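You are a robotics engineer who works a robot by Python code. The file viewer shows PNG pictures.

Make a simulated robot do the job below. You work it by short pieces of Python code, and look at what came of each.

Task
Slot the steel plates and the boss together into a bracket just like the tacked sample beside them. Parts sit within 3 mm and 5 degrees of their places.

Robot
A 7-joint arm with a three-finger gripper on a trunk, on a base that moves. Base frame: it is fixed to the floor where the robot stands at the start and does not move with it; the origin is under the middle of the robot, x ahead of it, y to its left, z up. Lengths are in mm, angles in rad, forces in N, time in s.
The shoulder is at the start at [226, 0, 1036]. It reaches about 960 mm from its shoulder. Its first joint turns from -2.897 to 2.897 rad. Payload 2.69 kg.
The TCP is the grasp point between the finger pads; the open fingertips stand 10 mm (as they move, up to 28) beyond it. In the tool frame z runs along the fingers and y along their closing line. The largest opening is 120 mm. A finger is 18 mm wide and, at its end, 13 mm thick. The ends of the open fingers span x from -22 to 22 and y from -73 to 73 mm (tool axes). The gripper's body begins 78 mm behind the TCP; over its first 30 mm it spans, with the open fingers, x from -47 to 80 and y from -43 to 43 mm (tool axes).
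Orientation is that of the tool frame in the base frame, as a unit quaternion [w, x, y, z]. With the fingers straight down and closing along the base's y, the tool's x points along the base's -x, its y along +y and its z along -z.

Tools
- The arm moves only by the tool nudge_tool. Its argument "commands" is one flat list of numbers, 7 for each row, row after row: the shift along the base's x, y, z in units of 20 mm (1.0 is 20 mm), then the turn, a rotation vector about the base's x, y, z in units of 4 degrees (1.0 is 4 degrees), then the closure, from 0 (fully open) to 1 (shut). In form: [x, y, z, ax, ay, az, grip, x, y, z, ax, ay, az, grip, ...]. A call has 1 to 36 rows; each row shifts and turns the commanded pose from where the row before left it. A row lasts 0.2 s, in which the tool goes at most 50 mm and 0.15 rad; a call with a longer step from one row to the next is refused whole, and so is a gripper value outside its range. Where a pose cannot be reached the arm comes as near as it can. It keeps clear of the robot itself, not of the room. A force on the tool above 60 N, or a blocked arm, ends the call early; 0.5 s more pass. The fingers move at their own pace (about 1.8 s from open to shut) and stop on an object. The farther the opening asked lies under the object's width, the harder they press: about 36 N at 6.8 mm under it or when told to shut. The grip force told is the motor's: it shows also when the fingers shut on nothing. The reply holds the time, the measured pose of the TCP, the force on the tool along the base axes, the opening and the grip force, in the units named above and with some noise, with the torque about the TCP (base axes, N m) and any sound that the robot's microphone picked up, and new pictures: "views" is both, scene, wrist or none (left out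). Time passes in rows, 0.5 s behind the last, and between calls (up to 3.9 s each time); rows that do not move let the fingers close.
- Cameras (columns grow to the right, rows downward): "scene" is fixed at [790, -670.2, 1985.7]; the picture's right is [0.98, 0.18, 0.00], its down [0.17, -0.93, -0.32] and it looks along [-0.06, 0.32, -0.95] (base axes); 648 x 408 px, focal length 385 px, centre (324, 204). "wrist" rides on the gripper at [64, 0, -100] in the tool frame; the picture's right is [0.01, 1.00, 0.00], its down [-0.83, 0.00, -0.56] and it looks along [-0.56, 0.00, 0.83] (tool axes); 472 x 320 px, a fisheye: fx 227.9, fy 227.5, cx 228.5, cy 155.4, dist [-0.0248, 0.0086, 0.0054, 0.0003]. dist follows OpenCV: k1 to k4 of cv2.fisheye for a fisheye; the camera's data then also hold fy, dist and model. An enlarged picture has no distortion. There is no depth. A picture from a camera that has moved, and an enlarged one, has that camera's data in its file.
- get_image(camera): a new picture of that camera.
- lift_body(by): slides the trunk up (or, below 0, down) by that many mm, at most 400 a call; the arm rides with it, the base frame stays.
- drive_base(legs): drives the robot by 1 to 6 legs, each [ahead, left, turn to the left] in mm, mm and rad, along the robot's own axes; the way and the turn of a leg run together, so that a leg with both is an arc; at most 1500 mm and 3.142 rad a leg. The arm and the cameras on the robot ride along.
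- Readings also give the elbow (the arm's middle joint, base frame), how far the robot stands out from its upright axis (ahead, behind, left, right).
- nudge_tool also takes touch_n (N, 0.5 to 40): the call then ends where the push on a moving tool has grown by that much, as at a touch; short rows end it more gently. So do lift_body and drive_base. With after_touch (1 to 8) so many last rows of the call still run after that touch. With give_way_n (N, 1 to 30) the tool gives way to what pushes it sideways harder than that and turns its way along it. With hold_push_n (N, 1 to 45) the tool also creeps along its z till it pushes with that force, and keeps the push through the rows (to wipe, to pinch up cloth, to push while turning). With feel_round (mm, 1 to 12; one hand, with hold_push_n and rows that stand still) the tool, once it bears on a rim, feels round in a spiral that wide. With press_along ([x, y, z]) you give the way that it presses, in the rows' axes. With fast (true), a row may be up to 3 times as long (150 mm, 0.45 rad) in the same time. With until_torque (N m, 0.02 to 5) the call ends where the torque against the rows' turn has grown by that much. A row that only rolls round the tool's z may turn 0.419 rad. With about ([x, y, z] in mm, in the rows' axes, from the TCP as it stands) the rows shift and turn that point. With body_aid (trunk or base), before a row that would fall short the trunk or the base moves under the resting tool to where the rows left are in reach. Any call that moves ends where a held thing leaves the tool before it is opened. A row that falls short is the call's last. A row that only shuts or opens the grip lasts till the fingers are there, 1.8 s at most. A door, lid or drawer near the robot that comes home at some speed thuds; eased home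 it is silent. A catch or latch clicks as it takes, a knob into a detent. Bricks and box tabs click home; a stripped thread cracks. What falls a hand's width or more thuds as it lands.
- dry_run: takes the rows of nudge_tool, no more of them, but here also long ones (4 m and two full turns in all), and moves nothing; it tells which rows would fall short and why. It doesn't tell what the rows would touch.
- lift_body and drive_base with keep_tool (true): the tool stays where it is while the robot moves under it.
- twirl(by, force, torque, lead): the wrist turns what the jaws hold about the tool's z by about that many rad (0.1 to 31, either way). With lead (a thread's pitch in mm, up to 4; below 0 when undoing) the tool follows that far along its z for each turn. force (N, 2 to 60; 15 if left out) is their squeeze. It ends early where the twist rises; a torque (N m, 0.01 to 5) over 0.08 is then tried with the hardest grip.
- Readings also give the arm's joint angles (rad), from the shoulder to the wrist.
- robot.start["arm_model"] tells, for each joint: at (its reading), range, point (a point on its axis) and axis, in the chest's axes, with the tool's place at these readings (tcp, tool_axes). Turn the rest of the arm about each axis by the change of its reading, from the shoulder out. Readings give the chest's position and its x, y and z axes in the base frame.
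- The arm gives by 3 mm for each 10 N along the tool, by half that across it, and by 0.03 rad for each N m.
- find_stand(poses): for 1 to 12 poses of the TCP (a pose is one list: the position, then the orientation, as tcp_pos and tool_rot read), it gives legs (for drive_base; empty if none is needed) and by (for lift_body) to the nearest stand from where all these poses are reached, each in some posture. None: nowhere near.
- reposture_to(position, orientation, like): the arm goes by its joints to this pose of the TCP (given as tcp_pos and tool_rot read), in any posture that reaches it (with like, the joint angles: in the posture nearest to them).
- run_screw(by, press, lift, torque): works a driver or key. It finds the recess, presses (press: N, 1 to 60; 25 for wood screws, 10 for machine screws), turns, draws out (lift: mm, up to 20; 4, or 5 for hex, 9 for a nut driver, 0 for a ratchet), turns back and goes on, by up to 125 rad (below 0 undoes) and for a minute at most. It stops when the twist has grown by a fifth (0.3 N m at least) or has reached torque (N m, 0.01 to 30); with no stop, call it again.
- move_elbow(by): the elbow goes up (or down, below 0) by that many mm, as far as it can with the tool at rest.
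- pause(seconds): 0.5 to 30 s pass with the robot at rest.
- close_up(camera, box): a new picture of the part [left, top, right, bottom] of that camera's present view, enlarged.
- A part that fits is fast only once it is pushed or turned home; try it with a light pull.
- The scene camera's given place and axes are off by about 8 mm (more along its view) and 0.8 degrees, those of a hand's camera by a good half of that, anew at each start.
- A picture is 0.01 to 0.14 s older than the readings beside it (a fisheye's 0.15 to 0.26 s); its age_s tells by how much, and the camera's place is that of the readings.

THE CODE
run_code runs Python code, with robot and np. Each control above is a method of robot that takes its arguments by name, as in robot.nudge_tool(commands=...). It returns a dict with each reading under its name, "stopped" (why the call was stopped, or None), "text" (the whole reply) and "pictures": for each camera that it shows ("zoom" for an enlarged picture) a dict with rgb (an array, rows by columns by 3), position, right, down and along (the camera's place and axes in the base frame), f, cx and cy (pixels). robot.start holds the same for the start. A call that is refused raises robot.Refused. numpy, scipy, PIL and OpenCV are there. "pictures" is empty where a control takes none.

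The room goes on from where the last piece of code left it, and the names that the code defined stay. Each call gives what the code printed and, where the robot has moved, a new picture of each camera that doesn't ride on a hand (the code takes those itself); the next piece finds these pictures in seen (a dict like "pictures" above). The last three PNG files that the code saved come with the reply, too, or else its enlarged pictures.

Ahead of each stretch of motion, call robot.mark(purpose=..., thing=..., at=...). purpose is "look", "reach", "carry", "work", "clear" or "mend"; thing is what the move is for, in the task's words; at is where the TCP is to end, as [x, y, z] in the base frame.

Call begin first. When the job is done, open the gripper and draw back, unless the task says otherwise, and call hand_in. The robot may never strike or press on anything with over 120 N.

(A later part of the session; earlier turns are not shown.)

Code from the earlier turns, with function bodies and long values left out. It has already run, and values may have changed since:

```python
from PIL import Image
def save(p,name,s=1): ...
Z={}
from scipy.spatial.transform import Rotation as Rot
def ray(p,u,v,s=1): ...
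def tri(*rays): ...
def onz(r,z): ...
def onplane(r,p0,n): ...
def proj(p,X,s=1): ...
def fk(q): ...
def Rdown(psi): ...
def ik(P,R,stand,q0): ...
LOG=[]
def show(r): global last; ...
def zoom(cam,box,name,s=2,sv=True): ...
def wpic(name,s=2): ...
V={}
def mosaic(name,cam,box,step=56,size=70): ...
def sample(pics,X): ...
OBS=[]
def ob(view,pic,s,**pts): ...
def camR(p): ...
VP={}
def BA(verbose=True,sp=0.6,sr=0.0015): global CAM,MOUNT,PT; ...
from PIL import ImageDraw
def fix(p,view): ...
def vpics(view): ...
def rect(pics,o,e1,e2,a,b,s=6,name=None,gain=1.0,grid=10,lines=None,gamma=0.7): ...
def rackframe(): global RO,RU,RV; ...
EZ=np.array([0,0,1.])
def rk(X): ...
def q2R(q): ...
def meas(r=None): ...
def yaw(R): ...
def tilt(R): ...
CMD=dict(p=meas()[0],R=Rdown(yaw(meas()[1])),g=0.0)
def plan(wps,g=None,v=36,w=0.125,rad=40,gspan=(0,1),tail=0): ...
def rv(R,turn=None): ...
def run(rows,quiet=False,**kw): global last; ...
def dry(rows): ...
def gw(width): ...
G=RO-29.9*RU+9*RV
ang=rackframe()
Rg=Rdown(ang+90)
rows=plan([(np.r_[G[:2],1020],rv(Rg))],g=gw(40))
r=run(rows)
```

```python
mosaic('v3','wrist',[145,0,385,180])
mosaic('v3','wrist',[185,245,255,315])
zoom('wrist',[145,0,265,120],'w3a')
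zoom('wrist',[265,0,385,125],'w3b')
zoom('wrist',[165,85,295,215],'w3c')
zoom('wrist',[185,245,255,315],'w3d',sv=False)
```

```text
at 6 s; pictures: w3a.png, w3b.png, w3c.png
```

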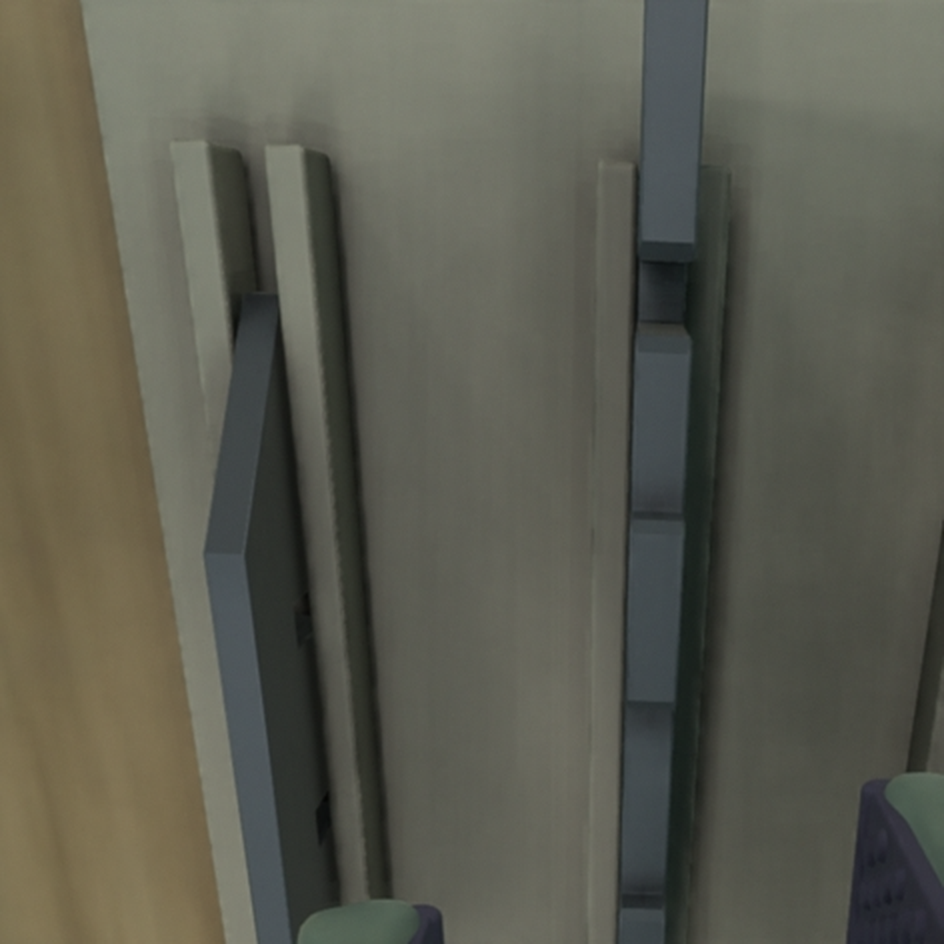

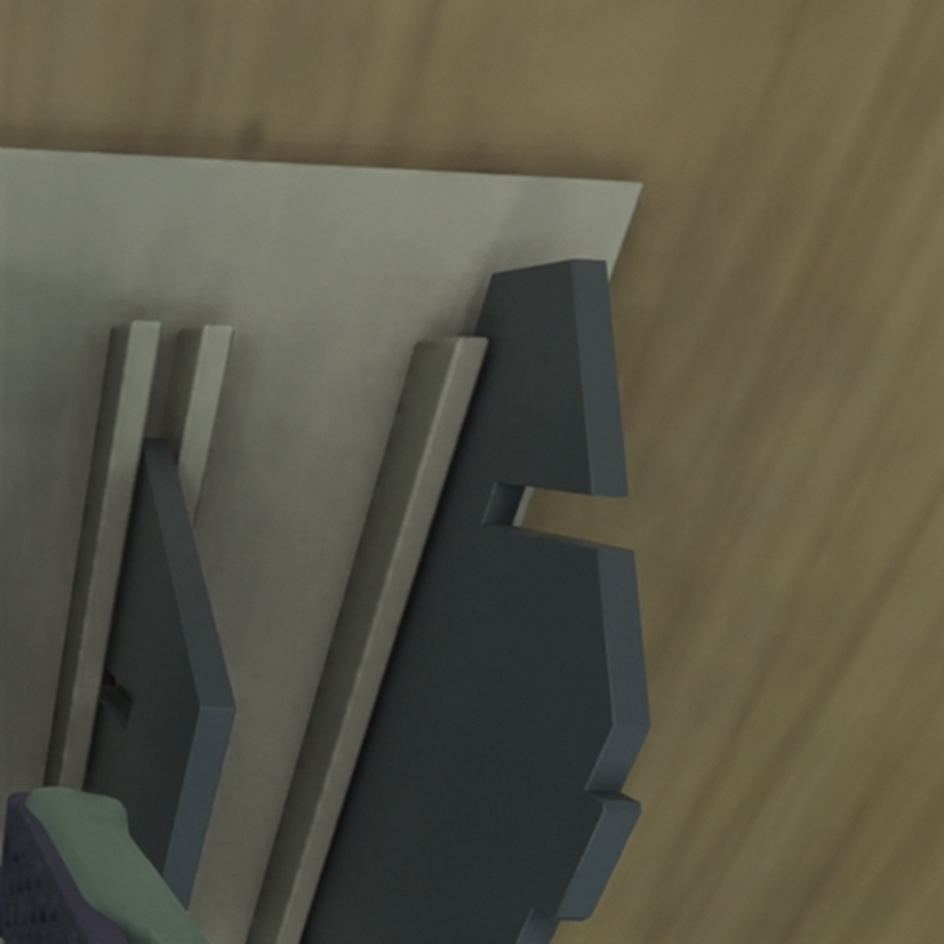

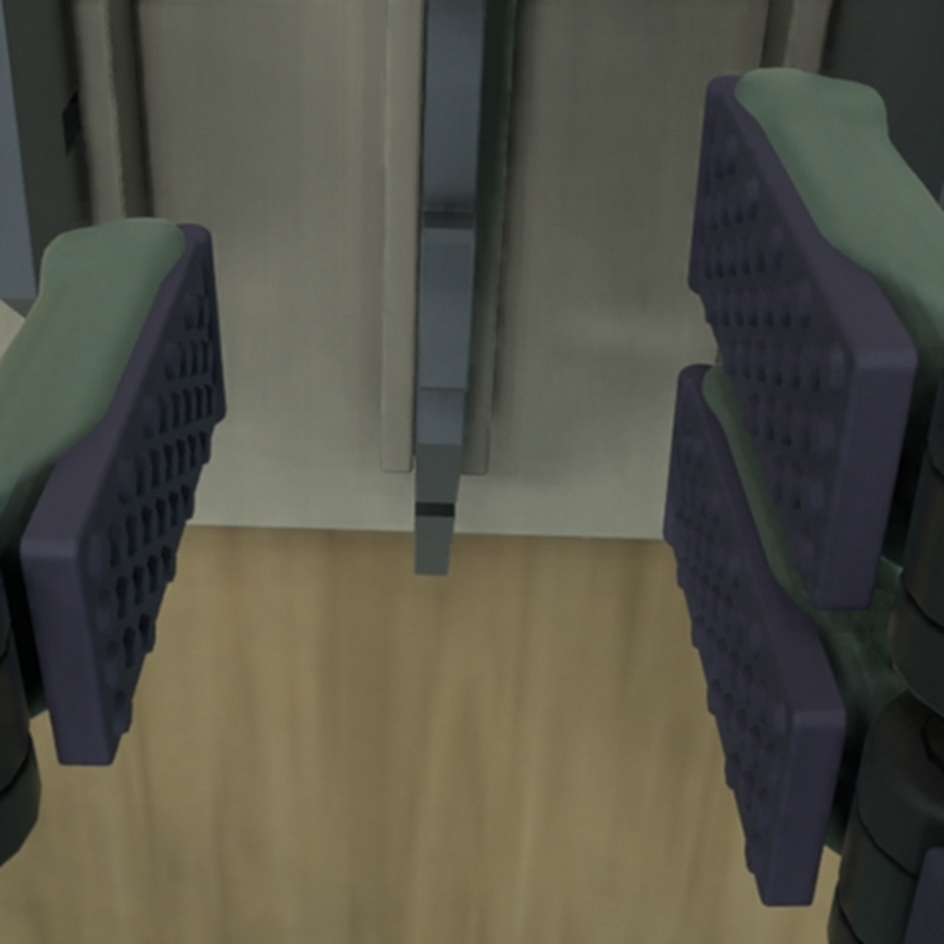

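```python
ob('v3','w3a',2,r1mp=(205,553),r1pp=(244,554))
ob('v3','w3b',2,RC=(642,183),r3pp=(235,708))
ob('v3','w3c',2,w2s1=(416,443),w2s2=(462,444),w2k=(414,574))
BA(False);print(MOUNT[:3],np.degrees(MOUNT[3:]));print(rackframe(),RO)
# pad corners in the tool frame
p,R=meas();q=fix(Z['w3c'],'v3')
for y,pts in [(-20,[(210,232),(226,412),(75,545),(112,760)]),(20,[(710,80),(690,285),(850,355),(815,605),(680,370),(665,535),(788,712),(762,900)])]:
    print([R.T@(onplane(ray(q,*uv,2),p+R[:,1]*y,R[:,1])-p) for uv in pts])
for v,l in zip(['v1','v2','v3'],LOG):
    p,R=meas(l);o,Rc=VP[v];print(v,R.T@(o-p),np.degrees(Rot.from_matrix(R.T@Rc).as_rotvec()))
p,R=meas(robot.start);o,Rc=VP['v0'];print(R.T@(o-p),np.degrees(Rot.from_matrix(R.T@Rc).as_rotvec()))
rect(vpics('v1'),RO-92.9*RU,RV,EZ,(-70,70),(0,60),s=7,name='a',gain=2)
rect(vpics('v2'),RO+27*RU,RV,EZ,(-70,70),(0,90),s=7,name='b',gain=2)
rect(vpics('v2'),np.array([966,-401,885.3]),RV,RU,(-70,70),(-40,40),s=8,name='c',gain=2)
```

```text
[3.97 3.41 3.09] [ 0.08  0.28 -0.33]
-15.992654824677368 [ 900.74 -114.66  868.62]
[array([ -4.41, -20.  ,  50.89]), array([-27.69, -20.  ,  53.9 ]), array([  1.1 , -20.  , -14.01]), array([-20.37, -20.  , -11.76])]
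[array([31.67, 20.  , -7.35]), array([18.96, 20.  , -9.01]), array([ 33.47,  20.  , -46.03]), array([ 22.66,  20.  , -47.75]), array([12.89, 20.  , -9.13]), array([  1.06,  20.  , -11.11]), array([ 16.04,  20.  , -46.86]), array([  5.71,  20.  , -48.43])]
v1 [  65.11    1.87 -101.5 ] [-26.55 -26.43  86.89]
v2 [  63.9     1.12 -101.13] [-26.4  -26.31  87.  ]
v3 [ 65.71   0.1  -99.3 ] [-26.46 -26.39  86.93]
[  63.5     1.6  -100.35] [-26.65 -26.5   86.72]
at 6 s; pictures: a.png, b.png, c.png
```

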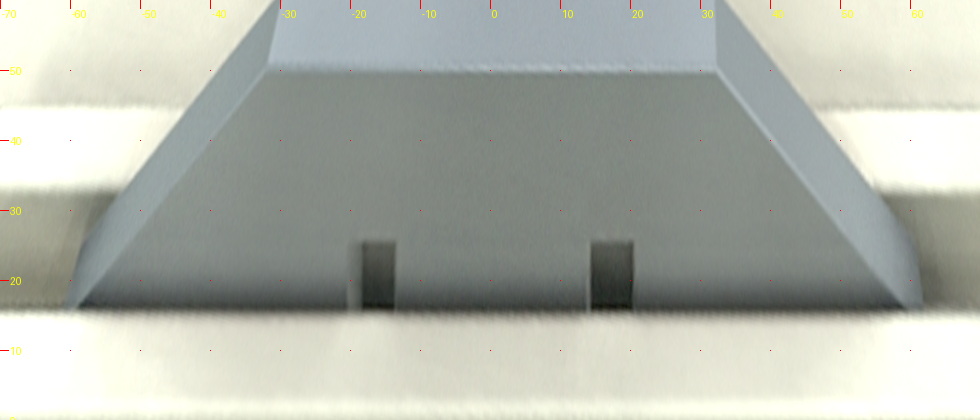

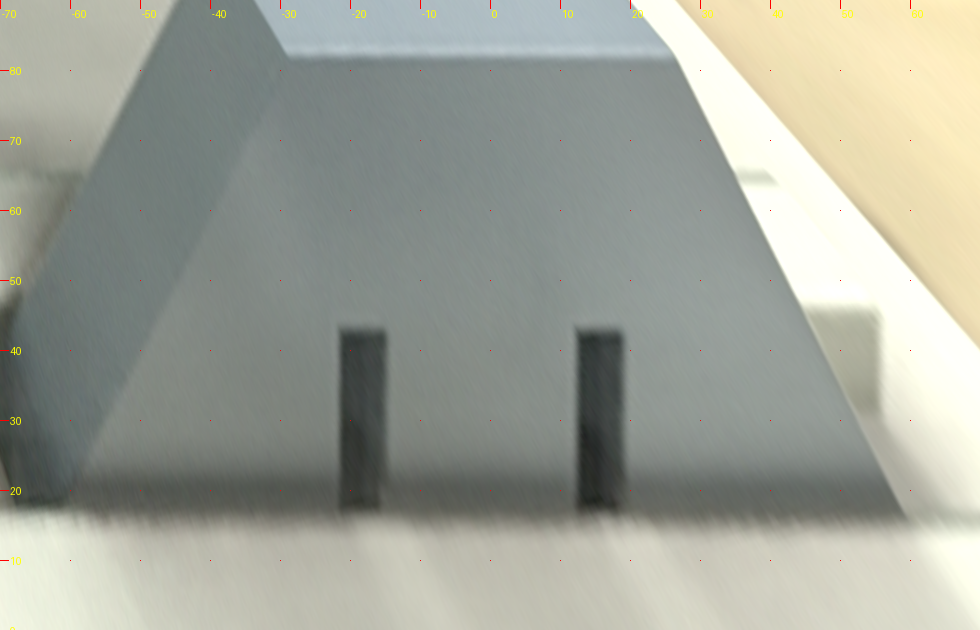

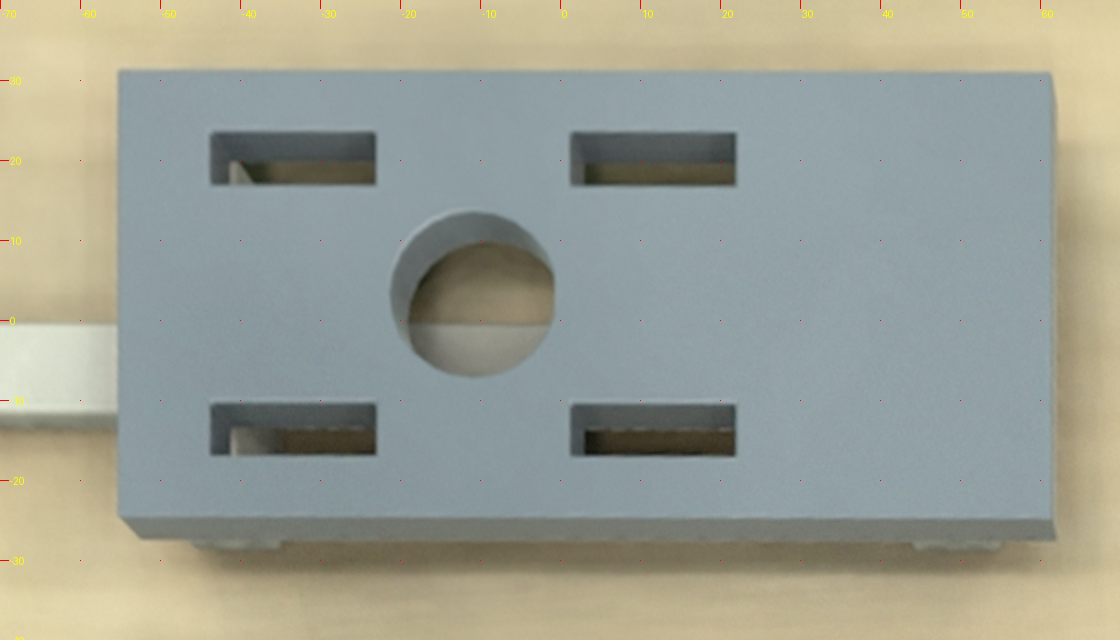

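```python
BA(True)
for v in ['v0','v1','v2','v3']:
    o,Rc=VP[v];print(v,o,np.round(Rc,4).tolist())
```

```text
rms 0.7459644060590739 worst [('v3', 'RC', np.float64(2.1)), ('v2', 'w2k', np.float64(2.0)), ('v0', 'r1pp', np.float64(1.6)), ('v1', 'w2s2', np.float64(1.5)), ('v1', 'RC', np.float64(1.5)), ('v0', 'RC', np.float64(1.4))]
mount [3.97 3.41 3.09] [ 0.08  0.28 -0.33] sd [0.74 2.4  3.44] [0.1  0.12 0.13]
S [ 0.58 -0.67  4.04] [ 0.11  0.88 -0.51]
v0 [-0.02 -0.09  0.08] [ 0.02 -0.01 -0.17]
v1 [ 0.14  0.38 -0.4 ] [ 0.06  0.05 -0.09]
v2 [-0.12 -0.2  -0.3 ] [-0.07 -0.03  0.06]
v3 [-0.   -0.07  0.66] [0.01 0.01 0.99]
BH1 [ 666.   -605.17  874.22] [1.55 1.74 4.49]
BH2 [ 777.94 -619.44  874.22] [1.44 1.75 4.49]
BH3 [ 755.97 -794.74  874.22] [1.82 2.35 4.49]
RA [ 761.33 -183.93  868.62] [0.65 0.7  4.3 ]
RB [819.21  18.26 868.61] [0.77 0.72 4.3 ]
RC [1039.85  -45.64  868.62] [1.03 0.9  4.3 ]
RD [ 982.57 -247.33  868.63] [0.97 0.89 4.3 ]
SH1 [1022.56 -508.48  874.22] [1.31 1.38 4.49]
SH2 [1128.18 -545.96  874.22] [1.67 1.59 4.49]
SH4 [ 963.88 -675.12  874.22] [1.51 1.86 4.49]
Sboss [1051.21 -598.14  984.94] [1.48 1.58 4.39]
Tmm [ 928.18 -448.17  883.25] [1.09 1.24 4.44]
Tmp [ 960.47 -335.61  883.25] [1.03 0.95 4.44]
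Tpm [ 981.53 -463.6   883.25] [1.25 1.32 4.44]
Tpp [1013.49 -351.02  883.25] [1.2  1.04 4.44]
boss [ 937.14 -515.44  902.6 ] [1.37 1.51 4.6 ]
r1mm [ 802.91 -119.85  918.52] [0.63 0.61 4.26]
r1pm [ 807.86 -121.11  919.42] [0.63 0.61 4.25]
r1pp [826.02 -59.32 918.16] [0.65 0.62 4.25]
r3pm [ 924.7  -150.44  949.12] [0.73 0.69 4.24]
r3pp [940.24 -96.63 949.25] [0.7  0.68 4.24]
w2e [899.81 -20.06 957.75] [0.81 0.7  4.24]
w2k [ 844.05 -191.9   902.97] [0.66 0.72 4.27]
w2s1 [ 861.27 -134.25  958.26] [0.61 0.6  4.21]
w2s2 [ 866.49 -135.71  958.37] [0.61 0.62 4.21]
w4pm [ 965.59 -226.81  958.39] [0.81 0.77 4.26]
v0 [ 571.2  135.9 1174.9] [[-0.0071, 0.8316, 0.5553], [1.0, 0.0061, 0.0036], [-0.0004, 0.5553, -0.8316]]
v1 [ 699.7  -36.  1175.9] [[0.1531, 0.8208, 0.5503], [0.9882, -0.1272, -0.0852], [0.0001, 0.5568, -0.8306]]
v2 [ 813.7 -261.6 1175.7] [[0.3415, 0.7812, 0.5226], [0.9399, -0.2841, -0.1896], [0.0004, 0.5559, -0.8313]]
v3 [ 888.1  -35.3 1118.5] [[0.9631, -0.2217, -0.1529], [-0.2693, -0.7979, -0.5393], [-0.0024, 0.5606, -0.8281]]
at 6 s; pictures: none, as the robot has not moved
```

```python
def pause(s=0.5):
    global last
    r=robot.pause(seconds=s);last=r;LOG.append({k:v for k,v in r.items() if k!='pictures'})
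    p,R=meas(r);print('t',r['time'],'tcp',p,'yaw %.2f'%yaw(R),'tilt',tilt(R),'F',r['contact_force'],'M',r['moment'],'w',r['width']);return r
zoom('wrist',[145,0,265,120],'w3a_again',sv=False)
pause(0.5)
zoom('wrist',[145,0,265,120],'w4a')
for n in ['w3','w3a','w3a_again','w4a']: print(n,Z[n]['position'],np.round(Z[n]['right'],4).tolist(),np.round(Z[n]['along'],4).tolist(),Z[n]['age_s'])
print(np.abs(Z['w3a']['rgb'].astype(float)-Z['w3a_again']['rgb']).mean(),np.abs(Z['w3a']['rgb'].astype(float)-Z['w4a']['rgb']).mean())
zoom('wrist',[265,0,385,125],'w4b')
zoom('wrist',[165,85,295,215],'w4c')
```

```text
t 6.9 tcp [ 869.8  -99.1 1019.8] yaw 74.15 tilt [-0.23  0.11] F [0.0, 0.3, 0.1] M [0.01, 0.02, -0.04] w 40.1
w3 [ 888.1  -35.3 1118.5] [0.963, -0.2693, -0.0024] [-0.1529, -0.5393, -0.8281] 0.199
w3a [ 888.1  -35.3 1118.5] [0.963, -0.2693, -0.0024] [-0.1529, -0.5393, -0.8281] 0.199
w3a_again [ 888.1  -35.3 1118.5] [0.963, -0.2693, -0.0024] [-0.1529, -0.5393, -0.8281] 0.199
w4a [ 888.1  -35.5 1118.8] [0.9634, -0.268, -0.0024] [-0.1519, -0.5383, -0.829] 0.207
1.1693374150148426 7.752784460882888
at 7 s; pictures: scene, w4a.png, w4b.png, w4c.png
```

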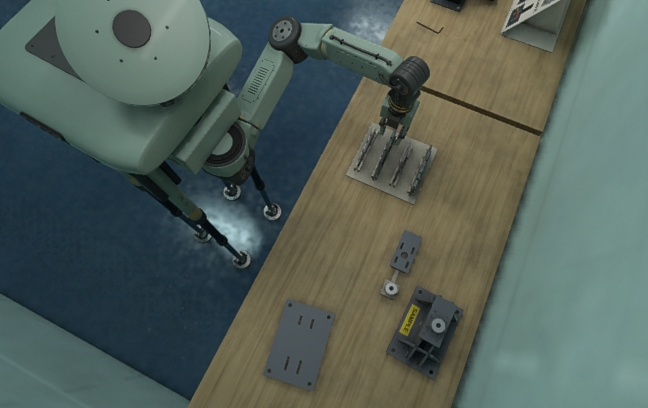

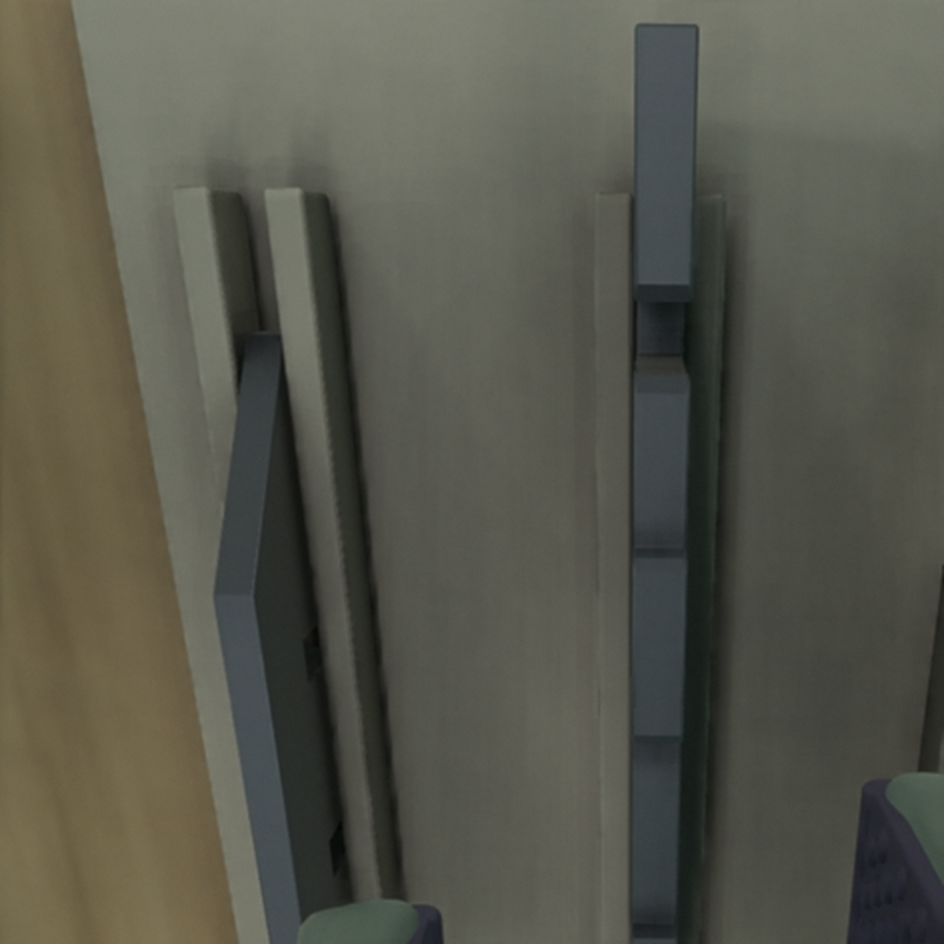

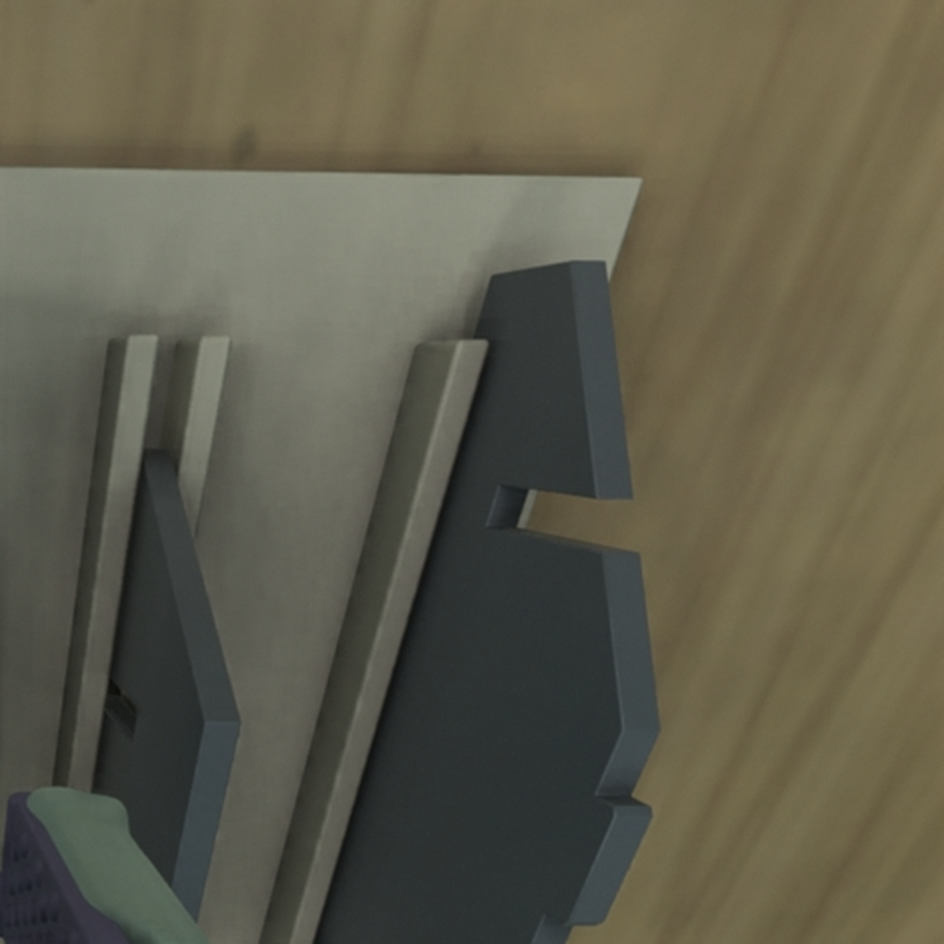

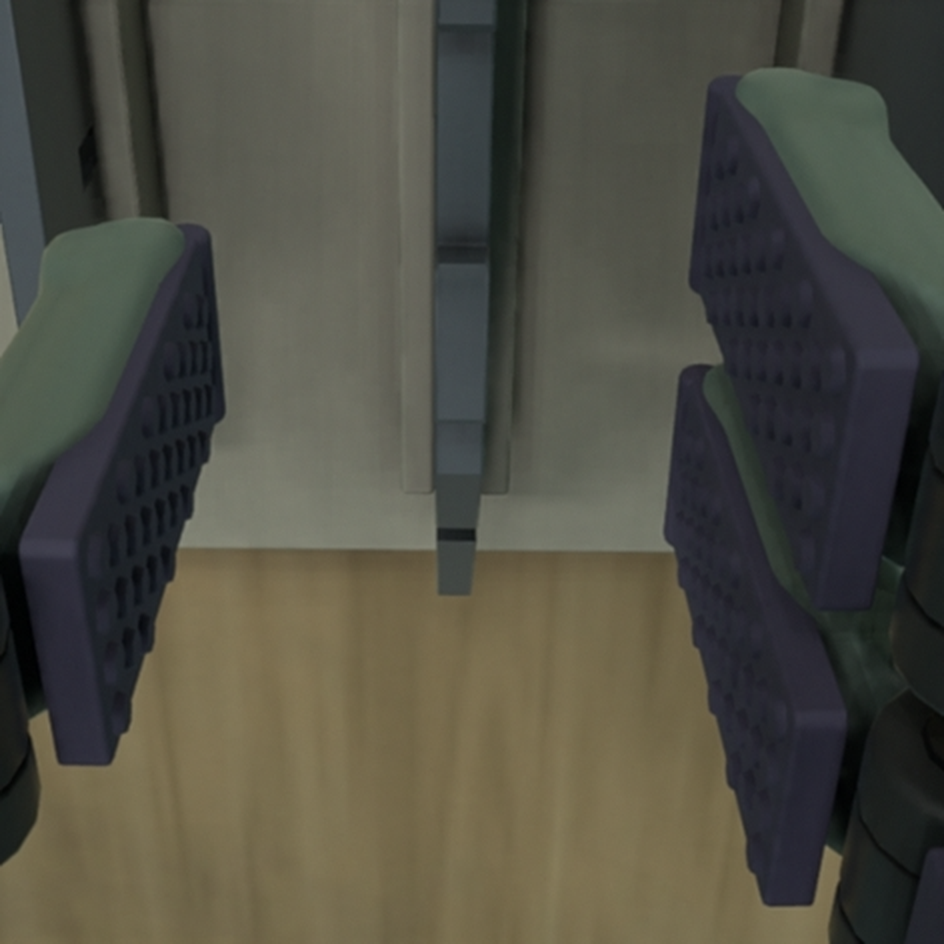

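```python
OBS[:]=[o for o in OBS if o[0]!='v3'];VP.pop('v3');V.pop('v3')
mosaic('v4','wrist',[145,0,385,180]);mosaic('v4','wrist',[185,245,255,315])
ob('v4','w4a',2,r1mp=(216,596),r1pp=(253,596),w2e=(698,25))
ob('v4','w4b',2,RC=(642,178),r3pp=(240,722))
ob('v4','w4c',2,w2s1=(437,474),w2s2=(481,474),w2k=(438,595))
BA(True);print(rackframe(),RO)
V['v0']=dict(pics=[Z['wr'],Z['ws']],read=robot.start)
V['S']=dict(pics=[Z[k] for k in ['rack1','rack2','top','samp2','samp3','base','sample','rack']],read=None)
p,R=meas();q=fix(Z['w4c'],'v4')
for y,pts in [(-20,[(210,232),(226,412),(75,545),(112,760)]),(20,[(710,80),(690,285),(850,355),(815,605),(680,370),(665,535),(788,712),(762,900)])]:
    print([R.T@(onplane(ray(q,*uv,2),p+R[:,1]*y,R[:,1])-p) for uv in pts])
```

```text
rms 0.623468905943689 worst [('v0', 'r1pp', np.float64(1.6)), ('v2', 'w2k', np.float64(1.5)), ('v1', 'w2s2', np.float64(1.3)), ('S', 'r3pm', np.float64(1.3)), ('S', 'w2s2', np.float64(1.2)), ('S', 'RB', np.float64(1.2))]
mount [1.62 2.51 2.04] [ 0.06  0.29 -0.21] sd [0.69 2.27 3.27] [0.1  0.12 0.12]
S [-2.9  -3.03  1.9 ] [ 0.22  0.78 -0.5 ]
v0 [ 0.   -0.12  0.27] [-0.   -0.02 -0.09]
v1 [ 0.12  0.31 -0.16] [0.05 0.06 0.03]
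v2 [-0.09 -0.13 -0.22] [-0.06 -0.03  0.15]
v4 [-0.02 -0.04  0.11] [ 0.   -0.01 -0.05]
BH1 [ 664.66 -605.74  875.1 ] [1.53 1.72 4.28]
BH2 [ 776.29 -619.96  875.1 ] [1.42 1.73 4.28]
BH3 [ 754.41 -794.76  875.1 ] [1.8  2.32 4.28]
RA [ 759.69 -185.42  869.79] [0.64 0.68 4.09]
RB [817.45  16.38 869.79] [0.75 0.7  4.09]
RC [1037.74  -46.71  869.79] [1.01 0.86 4.09]
RD [ 980.47 -248.64  869.8 ] [0.95 0.87 4.09]
SH1 [1020.37 -509.24  875.1 ] [1.3  1.36 4.28]
SH2 [1125.8  -546.63  875.1 ] [1.65 1.57 4.28]
SH4 [ 961.79 -675.51  875.1 ] [1.49 1.83 4.28]
Sboss [1048.8  -598.87  985.54] [1.46 1.56 4.18]
Tmm [ 926.12 -449.06  884.23] [1.08 1.22 4.24]
Tmp [ 958.4  -336.79  884.24] [1.01 0.93 4.24]
Tpm [ 979.36 -464.48  884.24] [1.24 1.3  4.24]
Tpp [1011.33 -352.16  884.24] [1.18 1.03 4.24]
boss [ 935.08 -516.24  903.38] [1.36 1.5  4.39]
r1mm [ 801.1  -121.54  919.7 ] [0.61 0.59 4.05]
r1pm [ 806.04 -122.78  920.59] [0.61 0.59 4.04]
r1pp [823.79 -61.23 920.03] [0.63 0.59 4.03]
r3pm [ 922.62 -152.04  950.23] [0.72 0.67 4.04]
r3pp [938.13 -98.1  950.19] [0.69 0.67 4.03]
w2e [897.76 -21.99 958.93] [0.69 0.65 4.02]
w2k [ 842.53 -193.73  903.73] [0.62 0.67 4.05]
w2s1 [ 859.36 -136.    959.37] [0.59 0.58 4.  ]
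w2s2 [ 864.45 -137.39  959.54] [0.59 0.6  4.  ]
w4pm [ 963.43 -228.25  959.4 ] [0.79 0.75 4.05]
-15.94095791176456 [ 898.84 -116.1   869.79]
[array([  6.36, -20.  ,  30.37]), array([-12.43, -20.  ,  30.77]), array([ 10.97, -20.  , -25.35]), array([ -6.52, -20.  , -24.57])]
[array([27.25, 20.  ,  9.82]), array([11.42, 20.  ,  9.5 ]), array([ 29.44,  20.  , -36.1 ]), array([ 16.05,  20.  , -37.34]), array([ 3.68, 20.  , 10.16]), array([-11.74,  20.  ,   9.34]), array([  7.67,  20.  , -35.77]), array([ -5.67,  20.  , -36.88])]
at 7 s; pictures: 109_zoom.png, 110_zoom.png, 111_zoom.png
```

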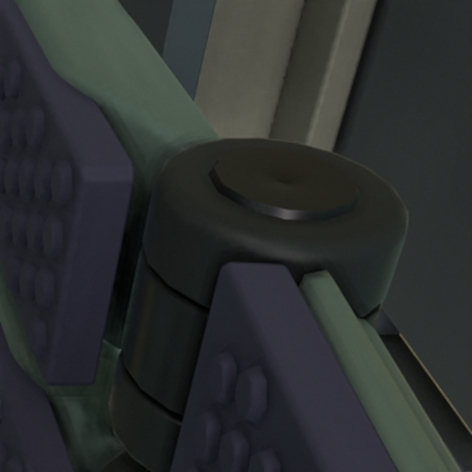

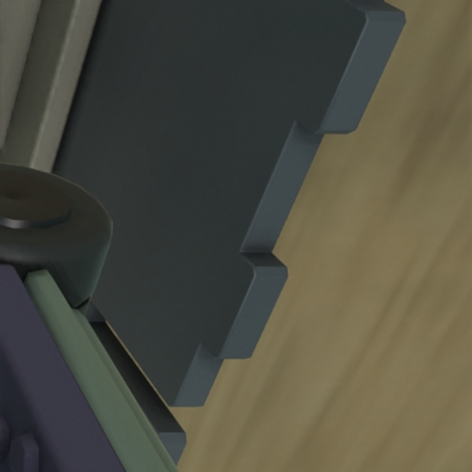

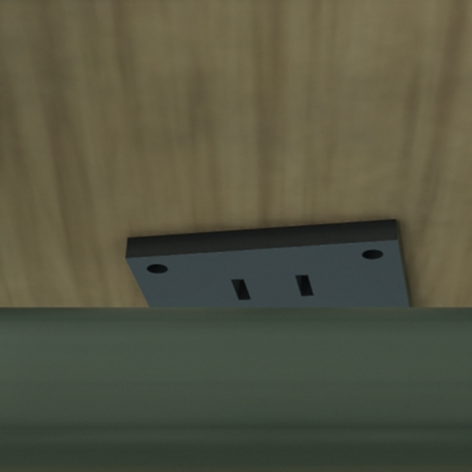

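```python
for n in PT:
    if n[0] in 'rw': print(n,rk(PT[n]))
print('cam',rk(CAM['v4'][0]),'tcp',rk(meas()[0]))
ucam=rk(CAM['v4'][0])[0]-64*np.sin(np.radians(-(yaw(meas()[1])-(rackframe()+90))))
print(ucam)
du=-29.9-ucam; dv=10-rk(meas()[0])[1]
tgt=CMD['p']+du*RU+dv*RV;tgt[2]=948
print(du,dv,tgt)
robot.mark(purpose='reach',thing='first web plate',at=[float(x) for x in tgt])
rows=plan([(tgt,np.zeros(3))],g=gw(22),v=22)
rows=np.vstack([rows,[0,0,0,0,0,0,1],[0,0,0,0,0,0,1],[0,0,0,0,0,0,1]])
r=run(rows)
wpic('w5')
```

```text
r1mm [-92.48 -32.07  49.91]
r1pm [-87.39 -31.92  50.8 ]
r1pp [-87.23  32.14  50.24]
r3pm [ 32.74 -28.03  80.44]
r3pp [32.84 28.1  80.4 ]
w2e [-26.89  90.19  89.14]
w2k [-32.82 -90.11  33.94]
w2s1 [-32.49 -29.98  89.58]
w2s2 [-27.22 -29.92  89.74]
w4pm [ 92.91 -90.1   89.61]
cam [-30.83  71.3  248.82] tcp [-32.59   8.37 150.01]
-30.723585320337214
0.8235853203372159 1.6311341506084531 [871.11 -99.32 948.  ]
stopped: None | rows 8 | t 9.6
 tcp [870.6 -98.4 948.4] cmd [871.11 -99.32 948.  ] yaw 74.15 cmd 74.04 tilt [-0.11 -0.23] [0. 0.]
 F [0.4, -0.3, 0.3] M [0.04, 0.01, -0.04] w 6.2 gf 35.9 q [-1.696, 1.754, 1.319, 1.878, -1.826, -1.747, 1.271]
  {'mean force': [0.13, 0.75, -0.29], "joints allow a turn about the tool's z of": [1.745, -1.92]}
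at 10 s; pictures: scene, w5.png
```

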